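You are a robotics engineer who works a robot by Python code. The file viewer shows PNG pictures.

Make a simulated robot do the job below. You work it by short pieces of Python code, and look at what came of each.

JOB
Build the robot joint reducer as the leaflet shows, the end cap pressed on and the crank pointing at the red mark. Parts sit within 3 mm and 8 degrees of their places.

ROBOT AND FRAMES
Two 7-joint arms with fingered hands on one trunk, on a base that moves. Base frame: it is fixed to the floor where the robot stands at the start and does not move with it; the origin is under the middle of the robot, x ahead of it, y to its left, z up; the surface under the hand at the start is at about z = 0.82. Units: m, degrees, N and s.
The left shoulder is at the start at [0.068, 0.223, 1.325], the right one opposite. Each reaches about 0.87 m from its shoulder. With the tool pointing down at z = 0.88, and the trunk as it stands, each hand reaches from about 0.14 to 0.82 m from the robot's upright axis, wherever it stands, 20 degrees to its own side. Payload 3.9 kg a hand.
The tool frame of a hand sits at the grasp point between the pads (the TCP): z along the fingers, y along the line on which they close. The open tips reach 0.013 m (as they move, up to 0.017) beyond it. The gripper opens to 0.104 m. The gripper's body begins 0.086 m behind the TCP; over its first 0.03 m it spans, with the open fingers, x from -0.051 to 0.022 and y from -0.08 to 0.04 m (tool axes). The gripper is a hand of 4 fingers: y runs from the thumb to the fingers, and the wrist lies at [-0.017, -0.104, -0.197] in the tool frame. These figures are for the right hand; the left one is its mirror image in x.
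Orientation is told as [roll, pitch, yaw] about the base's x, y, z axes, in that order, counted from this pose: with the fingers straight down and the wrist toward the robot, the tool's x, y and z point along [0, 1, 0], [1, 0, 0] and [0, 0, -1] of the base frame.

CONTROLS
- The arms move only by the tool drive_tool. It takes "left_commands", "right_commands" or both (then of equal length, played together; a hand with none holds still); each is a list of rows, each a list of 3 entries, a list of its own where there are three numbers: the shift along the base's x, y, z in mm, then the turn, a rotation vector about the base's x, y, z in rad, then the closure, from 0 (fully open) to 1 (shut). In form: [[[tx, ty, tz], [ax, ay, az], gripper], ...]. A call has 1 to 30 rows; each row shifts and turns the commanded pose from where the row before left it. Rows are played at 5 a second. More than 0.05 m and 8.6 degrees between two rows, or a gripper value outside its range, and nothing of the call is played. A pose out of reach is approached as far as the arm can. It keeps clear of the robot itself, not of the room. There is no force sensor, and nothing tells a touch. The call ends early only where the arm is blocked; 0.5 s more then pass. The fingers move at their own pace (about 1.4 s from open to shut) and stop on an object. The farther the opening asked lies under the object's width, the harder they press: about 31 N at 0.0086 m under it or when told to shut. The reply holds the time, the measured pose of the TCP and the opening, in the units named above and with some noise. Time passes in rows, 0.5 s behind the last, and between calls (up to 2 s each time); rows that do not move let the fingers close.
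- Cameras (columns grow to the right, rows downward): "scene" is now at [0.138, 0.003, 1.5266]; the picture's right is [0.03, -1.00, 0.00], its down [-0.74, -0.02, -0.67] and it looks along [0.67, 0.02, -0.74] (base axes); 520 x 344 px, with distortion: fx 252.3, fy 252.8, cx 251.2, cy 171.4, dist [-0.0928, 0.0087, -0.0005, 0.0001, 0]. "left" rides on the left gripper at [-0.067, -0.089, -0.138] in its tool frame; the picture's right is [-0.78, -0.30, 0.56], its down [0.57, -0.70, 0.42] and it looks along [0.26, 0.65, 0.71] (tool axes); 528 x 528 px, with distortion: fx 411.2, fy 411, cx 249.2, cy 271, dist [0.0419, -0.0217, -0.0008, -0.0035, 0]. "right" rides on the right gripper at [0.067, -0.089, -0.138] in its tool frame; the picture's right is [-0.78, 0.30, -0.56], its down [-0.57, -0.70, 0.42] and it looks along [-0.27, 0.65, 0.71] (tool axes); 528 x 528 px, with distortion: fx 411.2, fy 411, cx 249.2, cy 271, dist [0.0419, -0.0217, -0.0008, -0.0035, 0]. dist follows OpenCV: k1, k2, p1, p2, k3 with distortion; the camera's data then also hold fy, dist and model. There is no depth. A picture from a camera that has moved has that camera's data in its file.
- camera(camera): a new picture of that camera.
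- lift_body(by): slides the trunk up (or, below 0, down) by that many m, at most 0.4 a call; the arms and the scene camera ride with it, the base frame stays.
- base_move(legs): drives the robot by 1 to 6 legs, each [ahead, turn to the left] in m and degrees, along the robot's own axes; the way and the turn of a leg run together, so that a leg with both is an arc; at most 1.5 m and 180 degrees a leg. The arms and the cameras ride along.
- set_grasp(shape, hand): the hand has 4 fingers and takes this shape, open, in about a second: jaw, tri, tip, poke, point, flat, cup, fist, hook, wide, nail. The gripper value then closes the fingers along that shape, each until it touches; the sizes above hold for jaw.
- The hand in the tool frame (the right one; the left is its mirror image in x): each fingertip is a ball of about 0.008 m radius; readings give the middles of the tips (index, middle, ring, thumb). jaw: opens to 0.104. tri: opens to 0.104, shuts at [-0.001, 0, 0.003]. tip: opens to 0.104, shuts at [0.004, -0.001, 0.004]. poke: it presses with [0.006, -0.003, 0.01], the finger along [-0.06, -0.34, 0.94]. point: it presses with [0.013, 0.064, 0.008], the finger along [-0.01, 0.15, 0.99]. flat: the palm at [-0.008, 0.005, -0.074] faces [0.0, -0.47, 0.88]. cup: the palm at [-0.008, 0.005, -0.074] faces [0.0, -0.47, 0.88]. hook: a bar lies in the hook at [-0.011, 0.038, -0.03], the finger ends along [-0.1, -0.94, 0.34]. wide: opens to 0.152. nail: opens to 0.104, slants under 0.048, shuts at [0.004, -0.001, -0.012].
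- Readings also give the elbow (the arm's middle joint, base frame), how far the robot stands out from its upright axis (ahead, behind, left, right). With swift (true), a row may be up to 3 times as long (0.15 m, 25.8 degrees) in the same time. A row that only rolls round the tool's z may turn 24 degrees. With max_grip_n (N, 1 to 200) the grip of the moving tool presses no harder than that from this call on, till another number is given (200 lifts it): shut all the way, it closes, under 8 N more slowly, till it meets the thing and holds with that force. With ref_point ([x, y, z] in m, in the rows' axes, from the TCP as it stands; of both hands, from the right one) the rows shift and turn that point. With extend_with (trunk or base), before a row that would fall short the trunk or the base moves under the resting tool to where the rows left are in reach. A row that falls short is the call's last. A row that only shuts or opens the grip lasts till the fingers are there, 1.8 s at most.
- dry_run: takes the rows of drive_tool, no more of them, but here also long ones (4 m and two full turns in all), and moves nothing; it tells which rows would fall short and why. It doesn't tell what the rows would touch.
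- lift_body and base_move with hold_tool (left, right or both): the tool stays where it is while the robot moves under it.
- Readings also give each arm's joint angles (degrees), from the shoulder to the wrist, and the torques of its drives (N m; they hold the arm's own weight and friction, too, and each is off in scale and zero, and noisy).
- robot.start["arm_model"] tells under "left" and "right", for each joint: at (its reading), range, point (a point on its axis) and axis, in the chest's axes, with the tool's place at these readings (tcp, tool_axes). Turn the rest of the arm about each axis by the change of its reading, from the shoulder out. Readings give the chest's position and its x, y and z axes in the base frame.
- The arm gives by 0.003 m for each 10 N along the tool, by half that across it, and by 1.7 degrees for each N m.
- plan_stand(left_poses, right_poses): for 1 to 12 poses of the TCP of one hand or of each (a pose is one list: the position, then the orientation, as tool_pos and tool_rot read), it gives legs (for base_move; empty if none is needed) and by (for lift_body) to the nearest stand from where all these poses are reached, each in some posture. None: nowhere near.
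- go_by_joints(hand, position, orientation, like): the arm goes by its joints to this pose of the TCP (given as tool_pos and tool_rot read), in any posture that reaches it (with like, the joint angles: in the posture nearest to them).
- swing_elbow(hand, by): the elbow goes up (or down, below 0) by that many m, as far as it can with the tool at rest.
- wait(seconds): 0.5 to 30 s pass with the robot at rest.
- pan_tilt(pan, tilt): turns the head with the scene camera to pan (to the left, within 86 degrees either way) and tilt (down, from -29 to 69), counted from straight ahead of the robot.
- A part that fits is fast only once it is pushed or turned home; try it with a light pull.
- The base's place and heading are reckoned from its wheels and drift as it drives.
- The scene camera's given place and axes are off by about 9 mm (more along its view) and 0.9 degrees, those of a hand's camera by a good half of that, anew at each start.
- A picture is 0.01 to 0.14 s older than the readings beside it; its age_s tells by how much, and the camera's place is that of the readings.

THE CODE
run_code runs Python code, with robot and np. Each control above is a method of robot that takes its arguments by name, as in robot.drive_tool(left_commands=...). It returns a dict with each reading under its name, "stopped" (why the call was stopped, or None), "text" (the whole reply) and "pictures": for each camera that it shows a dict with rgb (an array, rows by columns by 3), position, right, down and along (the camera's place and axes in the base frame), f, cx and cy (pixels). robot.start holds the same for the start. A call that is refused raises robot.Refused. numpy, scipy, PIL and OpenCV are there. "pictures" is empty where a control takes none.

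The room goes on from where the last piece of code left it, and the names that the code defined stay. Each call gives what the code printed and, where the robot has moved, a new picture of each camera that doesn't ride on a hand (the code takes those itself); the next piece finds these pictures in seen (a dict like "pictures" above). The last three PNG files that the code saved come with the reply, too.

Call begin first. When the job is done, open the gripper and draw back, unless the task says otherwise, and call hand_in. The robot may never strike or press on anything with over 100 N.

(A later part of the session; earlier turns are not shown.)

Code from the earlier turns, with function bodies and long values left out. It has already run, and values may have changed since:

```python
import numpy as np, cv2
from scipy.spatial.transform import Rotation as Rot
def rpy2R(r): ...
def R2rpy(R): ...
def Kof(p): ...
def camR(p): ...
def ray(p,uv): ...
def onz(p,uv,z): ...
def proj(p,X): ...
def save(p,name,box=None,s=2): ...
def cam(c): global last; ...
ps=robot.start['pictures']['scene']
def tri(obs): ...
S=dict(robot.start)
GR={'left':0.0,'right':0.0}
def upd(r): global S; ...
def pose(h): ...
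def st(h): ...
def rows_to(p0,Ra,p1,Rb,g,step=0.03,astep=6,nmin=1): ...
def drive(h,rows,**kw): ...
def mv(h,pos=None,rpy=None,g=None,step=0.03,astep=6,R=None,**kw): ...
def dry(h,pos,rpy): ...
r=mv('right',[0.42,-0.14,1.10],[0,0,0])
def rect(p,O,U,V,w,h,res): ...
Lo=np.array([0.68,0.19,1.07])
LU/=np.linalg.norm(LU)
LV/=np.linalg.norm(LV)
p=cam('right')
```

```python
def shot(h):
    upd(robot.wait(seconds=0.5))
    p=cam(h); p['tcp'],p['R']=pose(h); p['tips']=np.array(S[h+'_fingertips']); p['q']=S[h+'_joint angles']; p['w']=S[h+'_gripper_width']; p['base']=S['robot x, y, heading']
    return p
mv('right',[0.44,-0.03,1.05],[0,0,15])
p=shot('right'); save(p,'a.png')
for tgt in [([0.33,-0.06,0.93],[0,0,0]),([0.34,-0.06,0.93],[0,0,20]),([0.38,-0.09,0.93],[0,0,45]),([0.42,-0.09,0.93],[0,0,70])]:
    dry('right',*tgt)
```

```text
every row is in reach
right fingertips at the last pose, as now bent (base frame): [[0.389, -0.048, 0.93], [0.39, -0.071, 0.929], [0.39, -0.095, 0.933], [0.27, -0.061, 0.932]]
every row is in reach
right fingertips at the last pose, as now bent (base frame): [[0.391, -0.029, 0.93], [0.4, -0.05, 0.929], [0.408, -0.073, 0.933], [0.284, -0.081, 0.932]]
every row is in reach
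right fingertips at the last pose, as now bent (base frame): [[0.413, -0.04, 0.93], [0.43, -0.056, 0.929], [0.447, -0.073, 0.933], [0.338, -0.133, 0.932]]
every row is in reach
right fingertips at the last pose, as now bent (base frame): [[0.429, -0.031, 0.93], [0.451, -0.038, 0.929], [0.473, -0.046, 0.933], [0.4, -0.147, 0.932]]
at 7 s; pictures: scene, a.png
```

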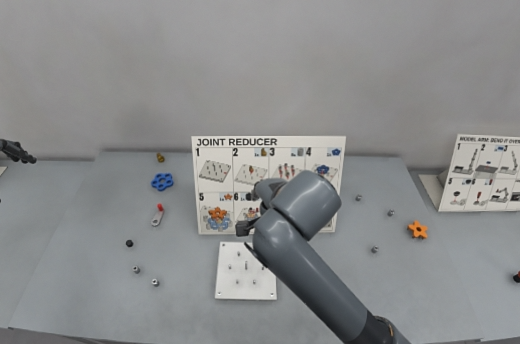

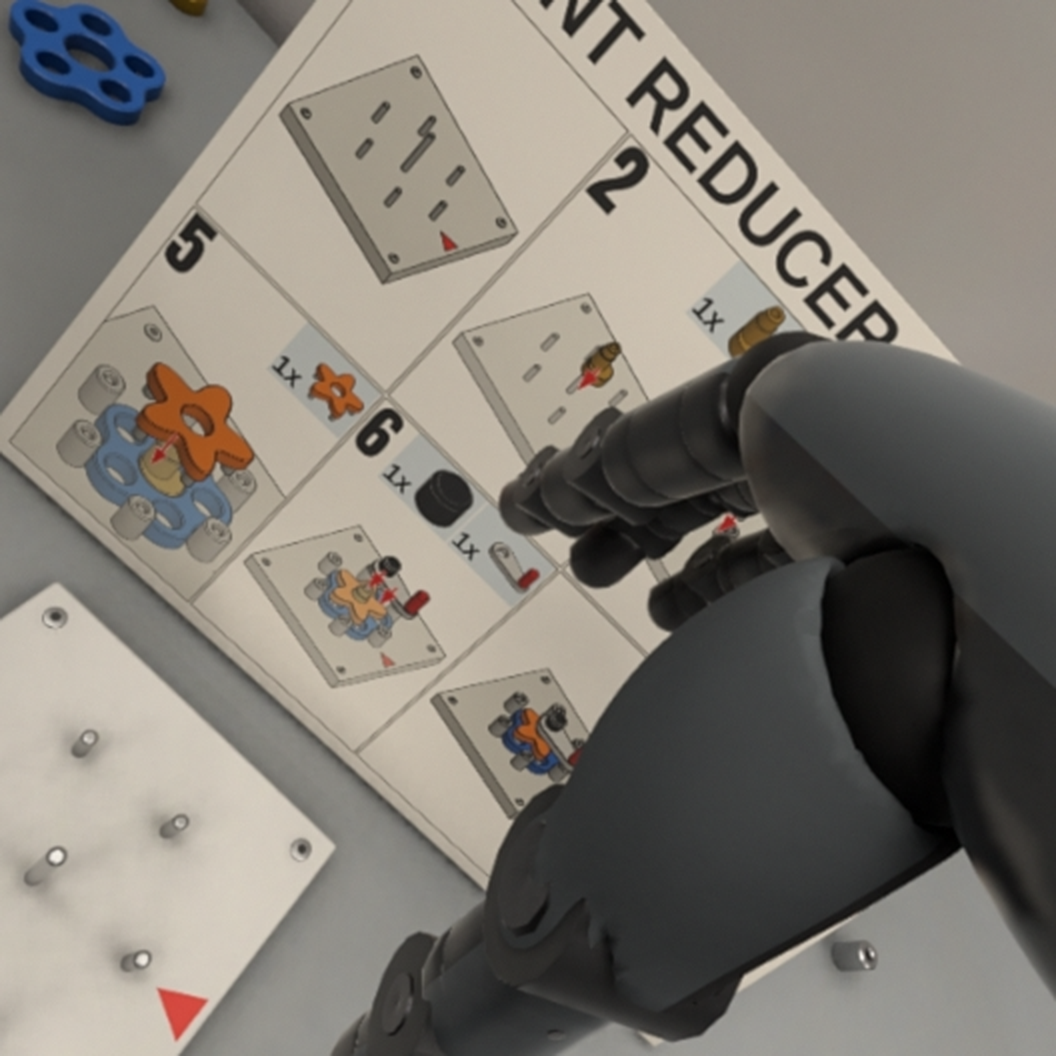

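```python
def mosaic(ims,name,cols=2,s=1.5):
    ims=[(i['rgb'] if isinstance(i,dict) else i) for i in ims]
    h=max(i.shape[0] for i in ims); w=max(i.shape[1] for i in ims); rows=(len(ims)+cols-1)//cols
    M=np.zeros((rows*h,cols*w,3),'u1')
    for k,i in enumerate(ims): M[k//cols*h:k//cols*h+i.shape[0],k%cols*w:k%cols*w+i.shape[1]]=i
    save(M,name,s=s)
mv('right',[0.38,-0.06,0.98],[0,0,10])
CR=[]
for tgt in [([0.34,-0.06,0.93],[0,0,0]),([0.36,-0.08,0.95],[0,0,25]),([0.41,-0.08,0.93],[0,0,50]),([0.45,-0.07,0.94],[0,0,75])]:
    mv('right',*tgt); CR.append(shot('right')); st('right')
mosaic(CR,'a.png')
```

```text
right [ 0.3421 -0.0622  0.9299] [0.0, 0.0, 0.1] w 0.1038 q [-17.7, 23.3, -54.7, 130.4, -29.9, -78.3, 52.7] t 10.4
right [ 0.3595 -0.0806  0.9499] [-0.1, 0.0, 24.7] w 0.1038 q [-11.6, 36.9, -47.5, 138.5, -4.1, -70.4, 32.6] t 12.3
right [ 0.4103 -0.0795  0.9296] [0.0, -0.2, 50.2] w 0.1038 q [3.3, 46.2, -43.6, 130.4, 28.8, -59.0, 8.8] t 14.2
right [ 0.45   -0.0684  0.9388] [-0.4, 0.2, 74.5] w 0.1038 q [20.6, 49.2, -45.2, 121.1, 59.7, -58.9, -19.1] t 16.2
at 16 s; pictures: scene, a.png
```

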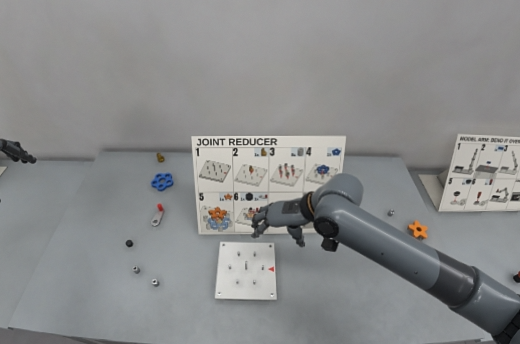

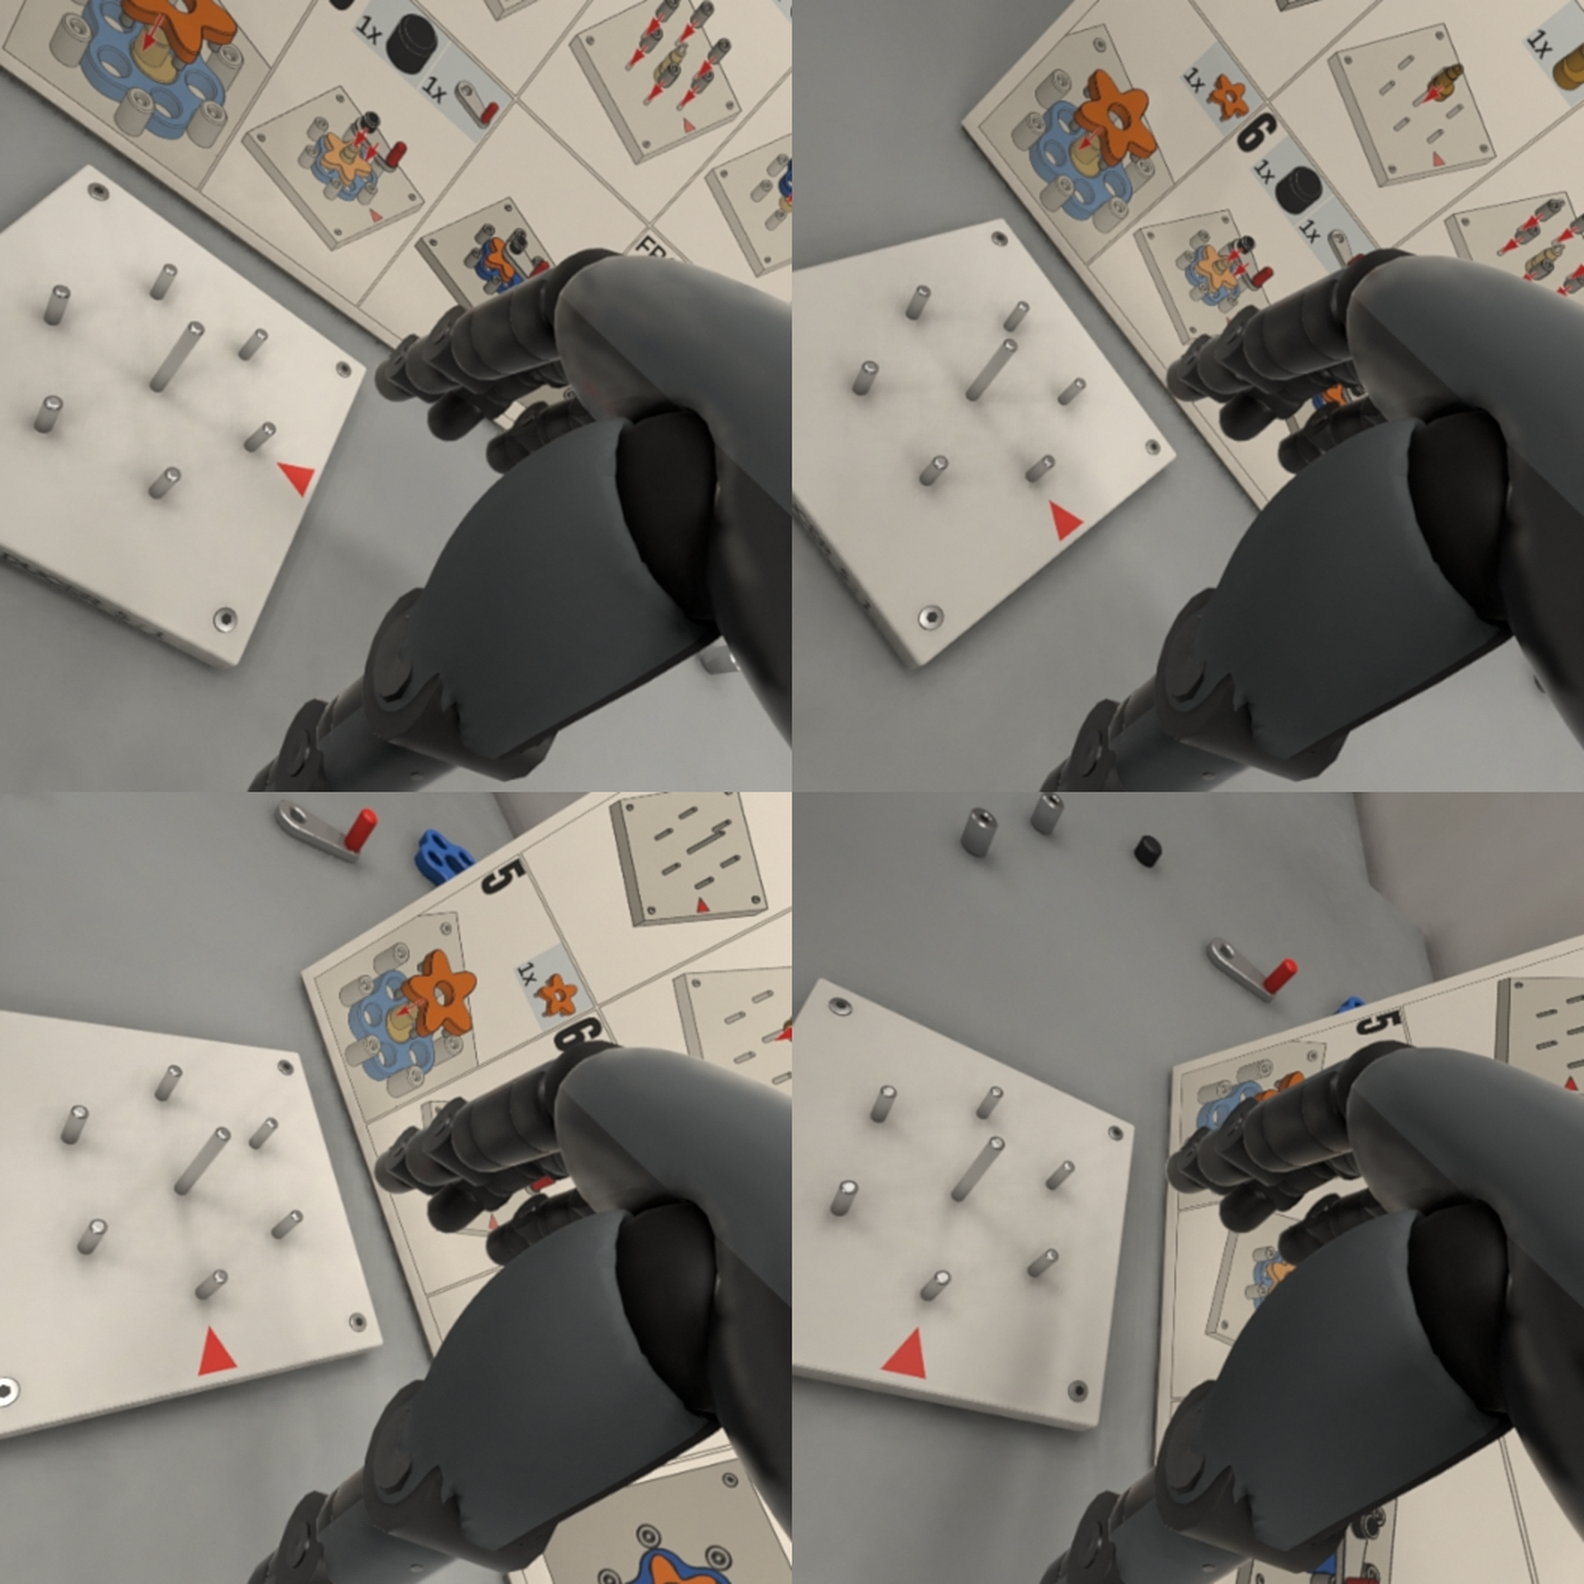

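```python
T=[([0.42,-0.07,0.95],[0,20,45]),([0.36,-0.04,0.95],[-20,10,20]),([0.36,-0.02,0.94],[0,25,0]),([0.36,-0.08,0.94],[20,0,10]),([0.35,-0.03,0.92],[0,0,-15])]
for t in T: dry('right',*t)
```

```text
every row is in reach
right fingertips at the last pose, as now bent (base frame): [[0.449, -0.024, 0.928], [0.465, -0.04, 0.926], [0.483, -0.056, 0.93], [0.379, -0.111, 0.97]]
every row is in reach
right fingertips at the last pose, as now bent (base frame): [[0.409, -0.012, 0.934], [0.418, -0.032, 0.94], [0.428, -0.051, 0.952], [0.304, -0.062, 0.96]]
every row is in reach
right fingertips at the last pose, as now bent (base frame): [[0.411, -0.009, 0.913], [0.412, -0.032, 0.912], [0.413, -0.056, 0.915], [0.304, -0.021, 0.965]]
every row is in reach
right fingertips at the last pose, as now bent (base frame): [[0.415, -0.059, 0.942], [0.42, -0.079, 0.933], [0.424, -0.103, 0.929], [0.3, -0.091, 0.94]]
every row is in reach
right fingertips at the last pose, as now bent (base frame): [[0.409, -0.034, 0.918], [0.404, -0.057, 0.917], [0.398, -0.08, 0.92], [0.291, -0.016, 0.92]]
at 16 s; pictures: scene
```

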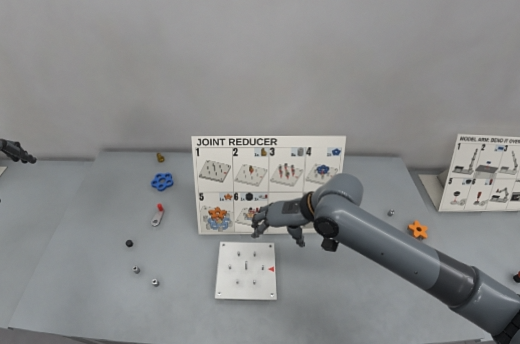

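```python
for tgt in T:
    mv('right',*tgt); CR.append(shot('right')); st('right')
mosaic(CR[4:],'a.png',cols=3,s=1)
```

```text
right [ 0.4194 -0.0721  0.9501] [0.6, 19.8, 45.3] w 0.1038 q [23.9, 41.8, -50.9, 124.5, 39.1, -84.1, 22.4] t 18.2
right [ 0.3584 -0.041   0.9508] [-20.1, 10.1, 19.8] w 0.1038 q [21.1, 32.0, -73.2, 128.6, -3.9, -102.8, 51.3] t 20.2
right [ 0.3608 -0.0181  0.9403] [0.0, 25.0, 0.0] w 0.1038 q [13.0, 22.0, -54.4, 123.4, 13.3, -105.3, 63.6] t 22.3
right [ 0.3606 -0.0789  0.9408] [20.0, -0.1, 10.4] w 0.1038 q [-14.6, 47.1, -43.8, 138.1, 4.0, -53.9, 56.8] t 24.4
right [ 0.3496 -0.0311  0.9186] [-0.2, -0.1, -15.2] w 0.1038 q [-8.5, 17.9, -61.7, 120.9, -34.6, -90.9, 72.2] t 26.5
at 26 s; pictures: scene, a.png
```

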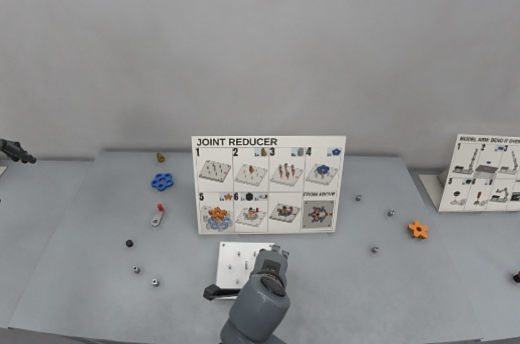

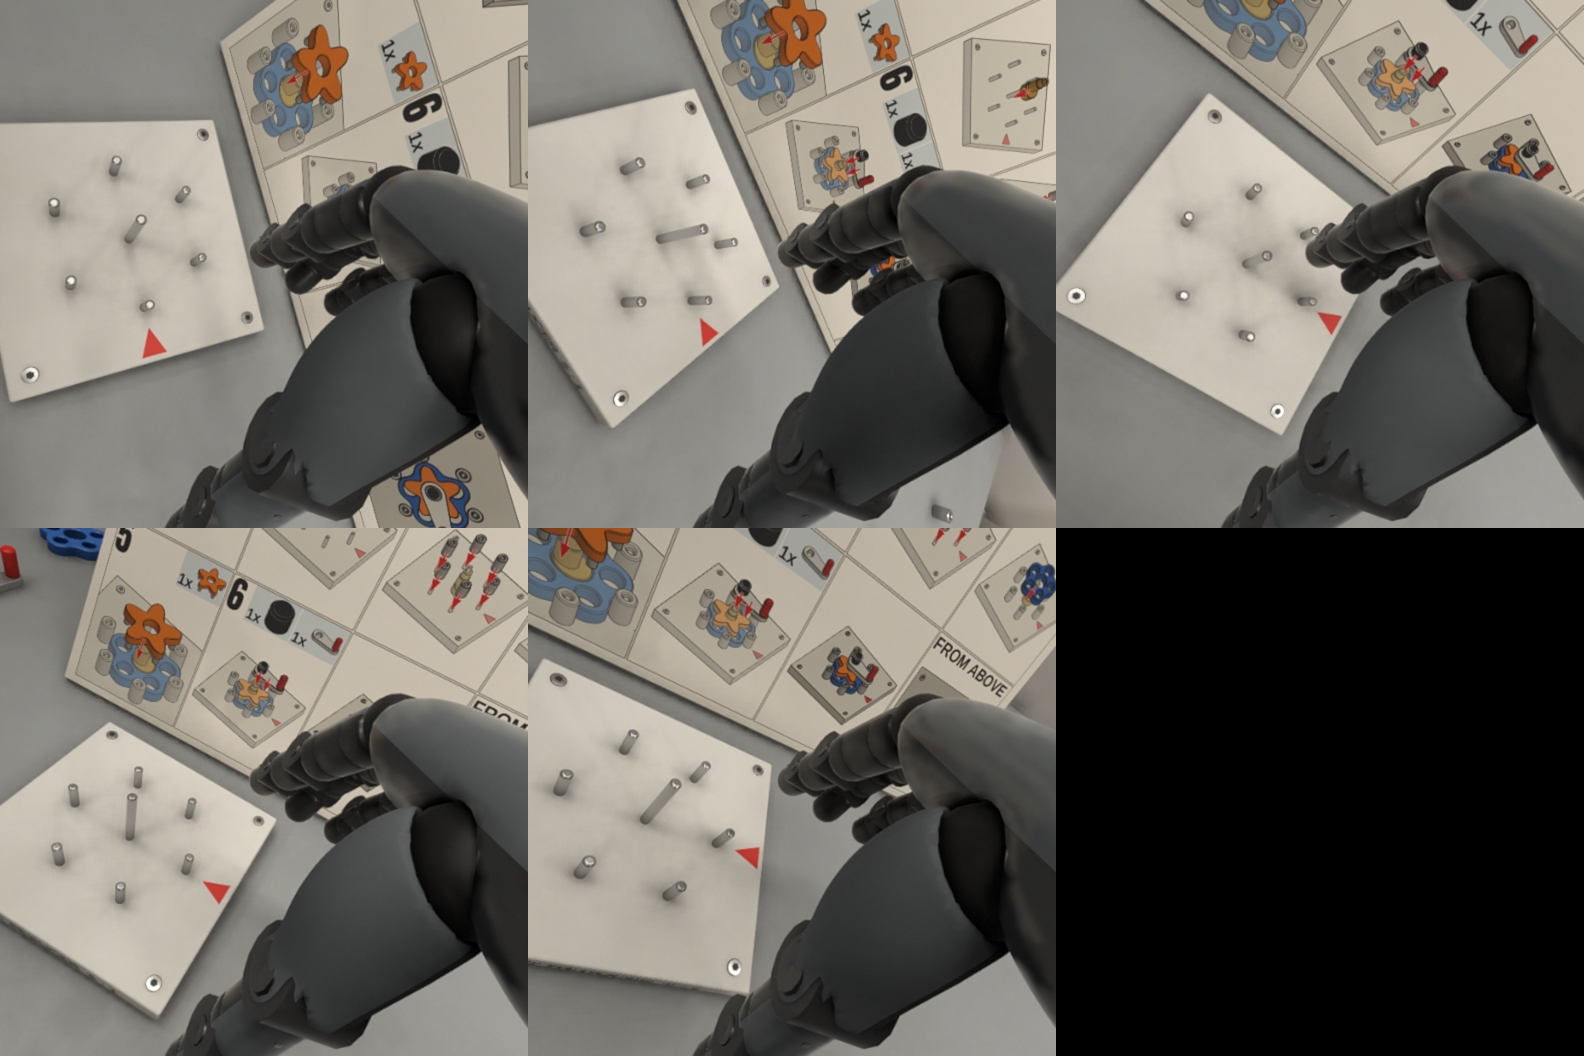

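```python
from scipy.optimize import least_squares
raw=[dict(SFL=(98,191),SFR=(343,369),SNR=(226,619),P2=(170,270),P1=(261,335),P0=(269,429),P5=(172,474),P4=(53,402),P3=(61,292),C=(196,327)),
dict(SFL=(999,238),SFR=(1153,447),SNR=(930,618),P3=(923,291),P2=(1022,307),P1=(1079,383),P0=(1048,461),P5=(940,463),P4=(870,368),C=(1010,345)),
dict(SFL=(285,1067),SFR=(358,1322),P3=(175,1072),P2=(271,1124),P1=(296,1217),P0=(220,1277),P5=(98,1227),P4=(79,1112),C=(223,1134)),
dict(SNL=(840,1005),SFL=(1115,1133),SFR=(1079,1391),P4=(888,1093),P3=(996,1093),P2=(1068,1167),P1=(1050,1256),P0=(942,1278),P5=(849,1187),C=(996,1143)),
dict(SFL=(203,134),SFR=(247,317),SNR=(30,375),P3=(117,160),P2=(186,190),P1=(202,257),P0=(150,305),P5=(71,281),P4=(54,203),C=(141,219)),
dict(SFL=(690,107),SFR=(767,281),SNR=(621,398),P3=(640,162),P2=(705,179),P1=(733,242),P0=(707,300),P5=(641,301),P4=(600,227),C=(703,230)),
dict(SFL=(1215,116),SNL=(1076,296),SNR=(1277,411),P2=(1257,188),P3=(1189,216),P4=(1184,295),P5=(1250,337),P0=(1312,301),C=(1267,256)),
dict(SFL=(112,734),SFR=(258,820),SNR=(153,983),P2=(138,770),P1=(192,801),P0=(189,858),P5=(120,886),P4=(56,847),P3=(73,788),C=(132,797)),
dict(SFL=(558,680),SFR=(758,770),SNR=(734,967),P2=(633,734),P1=(706,765),P0=(730,833),P5=(681,886),P4=(589,861),P3=(566,775),C=(675,784))]
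OB=[]
for i,d in enumerate(raw):
    s=1.5 if i<4 else 1
    OB.append({k:((np.array(v)+0.5)/s-0.5)%528 for k,v in d.items()})
# nominal mount from picture data
for p in CR:
    print((p['R'].T@(p['position']-p['tcp'])).round(4), Rot.from_matrix(p['R'].T@camR(p)).as_rotvec(degrees=True).round(2))
for k in ['C','P0','P1','P2','P3','P4','P5','SFL','SFR','SNR','SNL']:
    X,e=tri([(p,o[k]) for p,o in zip(CR,OB) if k in o]); print(k,X.round(4),e)
```

```text
[ 0.0672 -0.0904 -0.137 ] [-36.18  47.08 139.81]
[ 0.0678 -0.0895 -0.1383] [-36.05  46.97 139.92]
[ 0.0678 -0.0891 -0.1385] [-36.12  46.74 139.91]
[ 0.0674 -0.0901 -0.1402] [-35.91  47.09 139.76]
[ 0.0682 -0.0884 -0.1381] [-36.05  46.98 139.9 ]
[ 0.0669 -0.0892 -0.1396] [-35.94  47.09 139.67]
[ 0.0681 -0.089  -0.1387] [-36.    47.   139.66]
[ 0.0669 -0.0904 -0.1383] [-36.12  46.91 139.87]
[ 0.0668 -0.0885 -0.1376] [-36.02  46.89 139.81]
C [0.4022 0.0105 0.8782] [1.3, 0.8, 0.5, 0.9, 0.8, 1.8, 1.0, 1.5, 1.7]
P0 [ 0.4034 -0.037   0.8492] [0.9, 0.5, 0.4, 0.9, 0.9, 1.5, 1.1, 1.9, 1.1]
P1 [ 0.4442 -0.0122  0.8489] [0.6, 0.6, 0.7, 1.2, 0.9, 1.6, 1.5, 1.1]
P2 [0.4432 0.0352 0.8491] [0.7, 0.7, 0.5, 0.6, 0.8, 1.7, 1.0, 1.7, 1.3]
P3 [0.4018 0.0581 0.8489] [0.8, 0.7, 0.4, 0.8, 0.7, 1.9, 0.7, 1.2, 1.3]
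P4 [0.3609 0.0333 0.8495] [1.2, 0.9, 0.3, 1.1, 0.8, 1.9, 0.6, 1.6, 1.4]
P5 [ 0.3618 -0.014   0.8497] [1.3, 0.9, 0.6, 0.8, 0.9, 1.8, 1.0, 1.8, 1.4]
SFL [0.4731 0.0839 0.8304] [0.4, 0.9, 0.2, 0.6, 0.6, 1.3, 1.1, 1.0, 1.3]
SFR [ 0.4759 -0.0595  0.8306] [1.0, 1.1, 0.6, 0.9, 1.1, 2.4, 1.9, 0.9]
SNR [ 0.332  -0.0619  0.8322] [0.9, 1.2, 0.7, 1.7, 1.0, 1.4, 1.6]
SNL [0.3291 0.0803 0.8308] [0.1, 0.1]
at 26 s; pictures: none, as the robot has not moved
```

```python
for i in range(6):
    p=shot('right'); print(p['position'],p['along'],p['tcp'],S['right_tool_rot'],S['robot x, y, heading'],S['chest position'])
def fitmount(views,obs,verbose=True):
    keys=sorted({k for o in obs for k in o})
    X0=[tri([(p,o[k]) for p,o in zip(views,obs) if k in o])[0] for k in keys]
    def cp(p,m):
        Rc=camR(p); Rn=Rc@Rot.from_rotvec(m[3:6]).as_matrix()
        q=dict(p); q['position']=p['position']+Rc@m[:3]; q['right'],q['down'],q['along']=Rn.T; return q
    def f(x):
        X=dict(zip(keys,x[6:].reshape(-1,3))); r=[]
        for p,o in zip(views,obs):
            ks=list(o); r.append((proj(cp(p,x[:6]),[X[k] for k in ks])-np.array([o[k] for k in ks])).ravel())
        return np.concatenate(r+[x[:3]/0.01,x[3:6]/0.02])
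    s=least_squares(f,np.r_[np.zeros(6),np.ravel(X0)],x_scale=0.001)
    print('mount',s.x[:3].round(4),np.degrees(s.x[3:6]).round(2),'rms',np.sqrt(np.mean(s.fun**2)))
    i=0
    for o in obs:
        r=s.fun[i:i+2*len(o)].reshape(-1,2); i+=2*len(o); print(r.mean(0).round(2),r.std(0).round(2))
    X=dict(zip(keys,s.x[6:].reshape(-1,3)))
    for k in keys: print(k,X[k].round(4))
    return s.x[:6],X
mR,XR=fitmount(CR,OB)
```

```text
[0.2815 0.0568 1.0558] [ 0.5557 -0.428  -0.7127] [ 0.3495 -0.0313  0.9186] [-0.2, -0.1, -15.2] [-0.0001, 0.0014, -0.3] [0.0002, 0.001, 1.3236]
[0.2815 0.0567 1.0558] [ 0.5557 -0.4279 -0.7127] [ 0.3495 -0.0314  0.9185] [-0.2, -0.1, -15.2] [-0.0001, 0.0014, -0.3] [0.0002, 0.0009, 1.3236]
[0.2815 0.0567 1.0558] [ 0.5557 -0.4279 -0.7127] [ 0.3495 -0.0314  0.9185] [-0.2, -0.1, -15.2] [-0.0001, 0.0014, -0.3] [0.0001, 0.0005, 1.3245]
[0.2815 0.0567 1.0558] [ 0.5557 -0.4279 -0.7127] [ 0.3495 -0.0314  0.9186] [-0.2, -0.1, -15.2] [-0.0001, 0.0014, -0.3] [0.0001, 0.0005, 1.3245]
[0.2815 0.0567 1.0558] [ 0.5557 -0.4279 -0.7127] [ 0.3495 -0.0314  0.9186] [-0.2, -0.1, -15.2] [-0.0001, 0.0014, -0.3] [0.0001, 0.0005, 1.3245]
[0.2815 0.0567 1.0558] [ 0.5557 -0.4279 -0.7127] [ 0.3495 -0.0314  0.9186] [-0.2, -0.1, -15.2] [-0.0001, 0.0014, -0.3] [0.0001, 0.0005, 1.3245]
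mount [ 0.002  -0.002   0.0109] [ 0.07 -0.5  -0.03] rms 0.6978570966381583
[-0.35 -0.55] [0.3  0.25]
[-0.67 -1.28] [0.25 0.53]
[ 0.13 -0.29] [0.24 0.21]
[0.27 0.36] [0.4  0.22]
[0.61 0.32] [0.28 0.28]
[-1.19  0.73] [0.52 0.43]
[0.03 0.69] [0.34 0.32]
[0.62 0.15] [0.28 0.47]
[ 0.57 -0.07] [0.29 0.58]
C [0.4038 0.0101 0.8808]
P0 [ 0.405  -0.035   0.8529]
P1 [ 0.4435 -0.0115  0.8531]
P2 [0.4426 0.0338 0.853 ]
P3 [0.4032 0.0555 0.8531]
P4 [0.3643 0.0318 0.8537]
P5 [ 0.3653 -0.0133  0.8535]
SFL [0.4708 0.0804 0.8352]
SFR [ 0.4738 -0.0563  0.8351]
SNL [0.3339 0.0773 0.8364]
SNR [ 0.3373 -0.0595  0.8348]
at 30 s; pictures: scene
```

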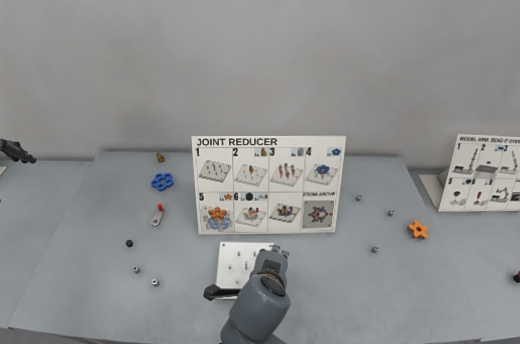

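```python
tm=np.mean([p['R'].T@(p['position']-p['tcp']) for p in CR],0); Rm=Rot.from_matrix([p['R'].T@camR(p) for p in CR]).mean().as_matrix()
def viatcp(p):
    q=dict(p); q['position']=p['tcp']+p['R']@tm; q['right'],q['down'],q['along']=(p['R']@Rm).T; return q
_=fitmount([viatcp(p) for p in CR],OB)
mv('right',[0.34,-0.08,1.05],[0,20,10]); CR.append(shot('right')); st('right')
mv('right',[0.40,-0.17,1.04],[0,10,55]); CR.append(shot('right')); st('right')
mosaic(CR[9:],'a.png',cols=2,s=1.5)
```

```text
mount [ 0.0052 -0.0041  0.0109] [-0.03 -0.84 -0.91] rms 0.8038617510939652
[-0.33  0.64] [0.34 0.49]
[-0.6 -1.6] [0.26 0.45]
[0.02 0.93] [0.28 0.27]
[-0.25 -0.12] [0.54 0.4 ]
[ 0.29 -0.15] [0.22 0.34]
[0.92 0.06] [0.54 0.52]
[-0.86 -0.24] [0.7  0.25]
[-0.04  1.22] [0.2  0.54]
[ 0.74 -0.69] [0.32 0.37]
C [0.4047 0.0096 0.8827]
P0 [ 0.4064 -0.0355  0.8551]
P1 [ 0.4445 -0.0114  0.8548]
P2 [0.443  0.0336 0.8545]
P3 [0.4036 0.0549 0.8541]
P4 [0.3651 0.0308 0.8549]
P5 [ 0.3667 -0.0143  0.8554]
SFL [0.4705 0.0804 0.8361]
SFR [ 0.4752 -0.0559  0.8372]
SNL [0.3345 0.0752 0.8366]
SNR [ 0.3391 -0.0613  0.8366]
right [ 0.3413 -0.0746  1.035 ] [-0.3, 18.0, 7.2] w 0.1038 q [7.6, 25.5, -46.5, 143.6, 10.0, -115.5, 50.9] t 31.7
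right [ 0.3994 -0.1694  1.0395] [0.1, 9.4, 54.7] w 0.1038 q [-0.4, 26.1, -12.2, 140.6, 42.3, -102.6, -14.4] t 34.3
at 34 s; pictures: scene, a.png
```

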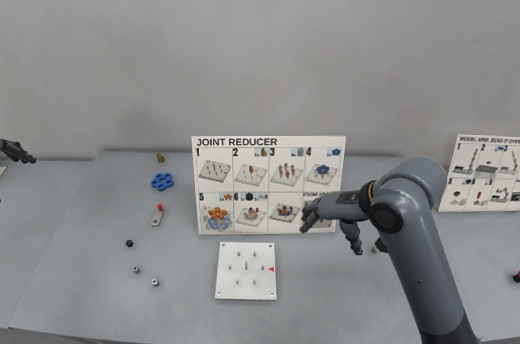

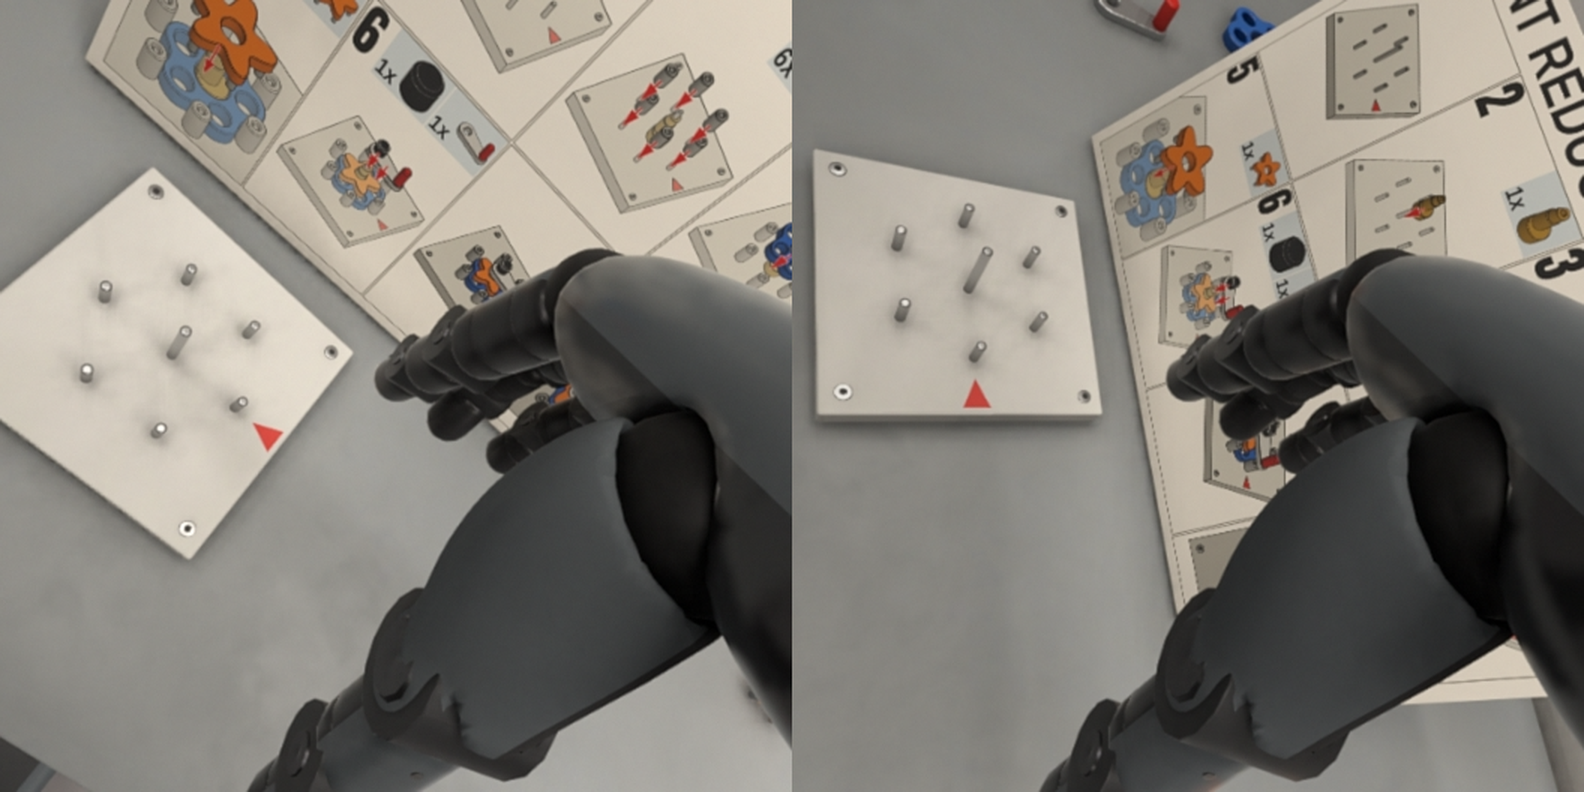

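```python
raw2=[dict(SFL=(156,191),SFR=(331,351),SNR=(187,528),P2=(191,268),P1=(255,324),P0=(242,401),P5=(160,428),P4=(87,368),P3=(106,286),C=(185,331)),
dict(SNL=(838,168),SFL=(1062,210),SFR=(1085,396),SNR=(843,391),P4=(901,230),P3=(968,208),P2=(1035,250),P1=(1043,316),P0=(981,345),P5=(905,302),C=(988,251))]
for d in raw2: OB.append({k:((np.array(v)+0.5)/1.5-0.5)%528 for k,v in d.items()})
def avgp(p):
    q=viatcp(p); q['position']=(q['position']+p['position'])/2
    q['right'],q['down'],q['along']=Rot.from_matrix([camR(p),camR(q)]).mean().as_matrix().T; return q
_=fitmount(CR,OB)
mR,XR=fitmount([avgp(p) for p in CR],OB)
```

```text
mount [ 0.0012 -0.0018  0.0112] [ 0.1  -0.36  0.3 ] rms 0.7125394432987575
[-0.5  -0.46] [0.3  0.23]
[-0.82 -1.28] [0.25 0.6 ]
[ 0.18 -0.46] [0.29 0.21]
[0.41 0.25] [0.42 0.17]
[0.33 0.3 ] [0.31 0.28]
[-1.08  0.85] [0.51 0.49]
[0.1  0.72] [0.33 0.3 ]
[0.44 0.25] [0.27 0.43]
[0.82 0.13] [0.31 0.62]
[ 0.15 -0.99] [0.29 0.4 ]
[0.01 0.63] [0.43 0.36]
C [0.4037 0.0102 0.8811]
P0 [ 0.4046 -0.0346  0.8533]
P1 [ 0.4432 -0.0115  0.8535]
P2 [0.4424 0.0336 0.8537]
P3 [0.4032 0.0554 0.8538]
P4 [0.3645 0.0321 0.8542]
P5 [ 0.3652 -0.0128  0.854 ]
SFL [0.4708 0.0799 0.8362]
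SFR [ 0.4731 -0.0562  0.8356]
SNL [0.3345 0.0775 0.8375]
SNR [ 0.3371 -0.0586  0.8354]
mount [ 0.001  -0.0037  0.011 ] [-0.18 -0.11  0.03] rms 0.6381628686213545
[-0.64  0.11] [0.29 0.38]
[-1.07 -1.54] [0.26 0.52]
[0.21 0.27] [0.21 0.25]
[0.15 0.22] [0.36 0.2 ]
[0.07 0.1 ] [0.21 0.32]
[-0.09  0.46] [0.46 0.46]
[-0.31 -0.07] [0.27 0.23]
[-0.06  0.63] [0.28 0.32]
[ 1.09 -0.16] [0.31 0.45]
[ 0.45 -0.31] [0.25 0.36]
[0.18 0.27] [0.43 0.33]
C [0.4042 0.0101 0.882 ]
P0 [ 0.4052 -0.0348  0.8547]
P1 [ 0.4438 -0.0116  0.8545]
P2 [0.4429 0.0334 0.8545]
P3 [0.4038 0.0552 0.8542]
P4 [0.3652 0.0319 0.8546]
P5 [ 0.3659 -0.013   0.8549]
SFL [0.4713 0.0794 0.8367]
SFR [ 0.4736 -0.0564  0.8371]
SNL [0.3354 0.0766 0.8377]
SNR [ 0.3379 -0.0591  0.8363]
at 34 s; pictures: none, as the robot has not moved
```

```python
MOUNT={'right':(tm,Rm,mR)}
def cal(p):
    h=p['name']; tm_,Rm_,m=MOUNT[h]
    pos=(p['position']+p['tcp']+p['R']@tm_)/2
    Rc=Rot.from_matrix([camR(p),p['R']@Rm_]).mean().as_matrix()
    q=dict(p); q['position']=pos+Rc@m[:3]; q['right'],q['down'],q['along']=(Rc@Rot.from_rotvec(m[3:6]).as_matrix()).T; return q
mv('right',[0.45,-0.42,1.05],[0,0,30]); a=shot('right'); st('right')
dry('right',[0.66,-0.45,1.02],[0,0,45])
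mv('right',[0.66,-0.45,1.02],[0,0,45]); b=shot('right'); st('right')
mosaic([a,b],'a.png')
```

```text
right [ 0.4502 -0.4196  1.0478] [-0.1, 0.4, 29.9] w 0.1038 q [-3.1, 29.4, 26.7, 121.2, 56.2, -95.6, -28.6] t 37.1
every row is in reach
right fingertips at the last pose, as now bent (base frame): [[0.693, -0.4, 1.019], [0.71, -0.416, 1.018], [0.727, -0.433, 1.022], [0.618, -0.493, 1.021]]
right [ 0.6613 -0.4506  1.0214] [-0.2, 0.0, 44.8] w 0.1038 q [41.4, 39.5, 6.9, 54.5, 60.2, -84.2, -57.4] t 39.7
at 40 s; pictures: scene, a.png
```

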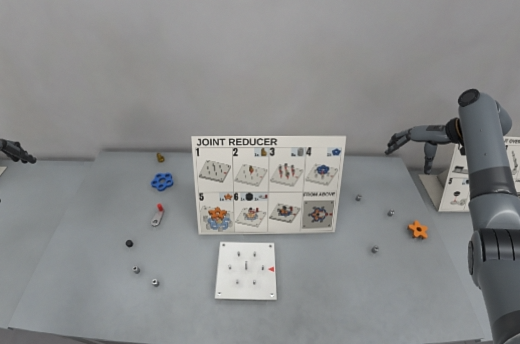

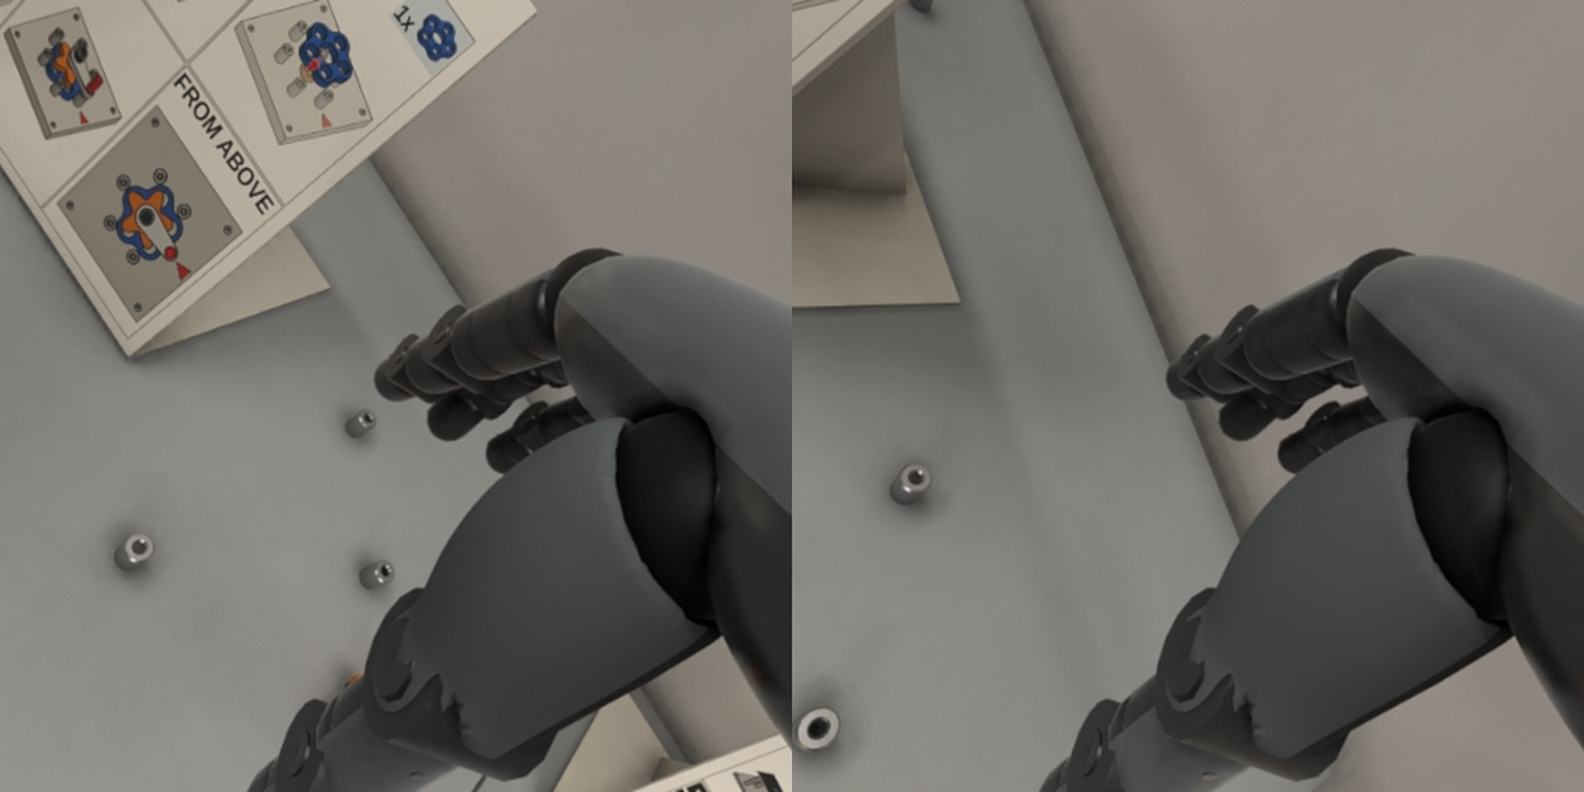

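```python
ca,cb=cal(a),cal(b)
def m2(u,v,s=1.5): return ((np.array([u,v])+0.5)/s-0.5)%528
print(onz(cb,m2(921,8),0.82))
print('r3',tri([(ca,m2(368,417)),(cb,m2(916,477))]))
print('r4',tri([(ca,m2(385,570)),(cb,m2(818,728))]))
print('r5',onz(ca,m2(140,546),0.84))
print('leaflet base corner',onz(ca,m2(329,288),0.822),onz(cb,m2(960,302),0.822),onz(ca,m2(133,357),0.82))
print('table back',onz(cb,[m2(1030,20),m2(1230,520)],0.82))
mv('right',[0.70,-0.40,1.04],[0,0,70]); b2=shot('right'); st('right'); save(b2,'a.png')
```

```text
[[0.76581932 0.02652927 0.82      ]]
r3 (array([ 0.66303925, -0.36485792,  0.84203577]), [0.1, 0.1])
r4 (array([ 0.60345898, -0.46166016,  0.84199705]), [0.2, 0.2])
r5 [[ 0.47422032 -0.36994019  0.84      ]]
leaflet base corner [[ 0.72168383 -0.24870572  0.822     ]] [[ 0.72303167 -0.24766041  0.822     ]] [[ 0.53588345 -0.2579025   0.82      ]]
table back [[ 0.87252848  0.05913116  0.82      ]
 [ 0.87982879 -0.43055395  0.82      ]]
right [ 0.6855 -0.4193  1.0333] [-0.2, -0.2, 60.7] w 0.1038 q [64.2, 40.0, -10.7, 20.6, 72.4, -83.9, -80.5] t 41.8
at 42 s; pictures: scene, a.png
```

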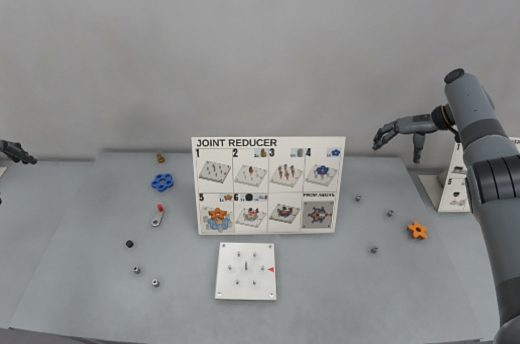

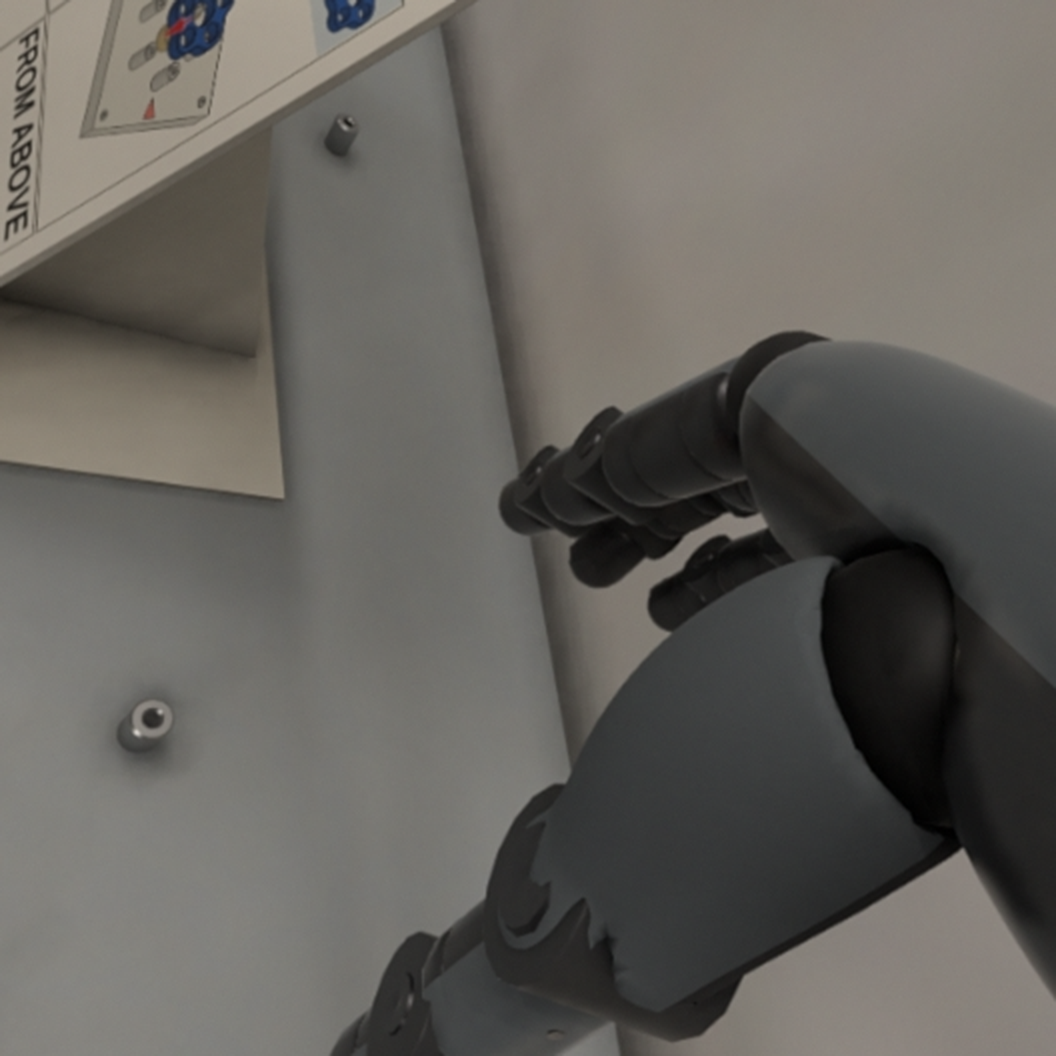

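```python
cb2=cal(b2)
print('r6',onz(cb2,m2(347,122,2),0.842),onz(cb2,m2(338,146,2),0.82))
print('fin',onz(cb2,[m2(254,356,2),m2(0,302,2),m2(284,498,2),m2(266,240,2)],0.823))
print('front edge',onz(ps,np.array([(25,985),(1450,1020)])/3,0.82), 'back',onz(ps,np.array([(305,455),(1200,470)])/3,0.82))
mv('right',[0.45,-0.42,1.08],[0,0,20]); st('right')
upd(robot.pan_tilt(pan=0,tilt=69)); s1=cam('scene')
upd(robot.pan_tilt(pan=60,tilt=55)); s2=cam('scene')
upd(robot.pan_tilt(pan=-60,tilt=55)); s3=cam('scene')
upd(robot.pan_tilt(pan=0,tilt=15)); s4=cam('scene')
upd(robot.pan_tilt(pan=0,tilt=50))
mosaic([s1,s4,s2,s3],'a.png')
```

```text
r6 [[0.76185716 0.02900513 0.842     ]] [[0.76568417 0.03349443 0.82      ]]
fin [[ 0.70779954 -0.16465289  0.823     ]
 [ 2.25580562  0.50415278  0.823     ]
 [ 0.72292152 -0.24724679  0.823     ]
 [ 0.71479485 -0.07888527  0.823     ]]
front edge [[ 0.19810214  0.64946938  0.82      ]
 [ 0.21615001 -0.59160724  0.82      ]] back [[ 0.87384482  0.66150134  0.82      ]
 [ 0.8853271  -0.59006301  0.82      ]]
right [ 0.4491 -0.4204  1.08  ] [0.3, 0.1, 19.6] w 0.1038 q [-15.3, 49.6, 23.9, 126.6, 65.0, -78.6, -7.4] t 44.5
at 53 s; pictures: scene, a.png
```

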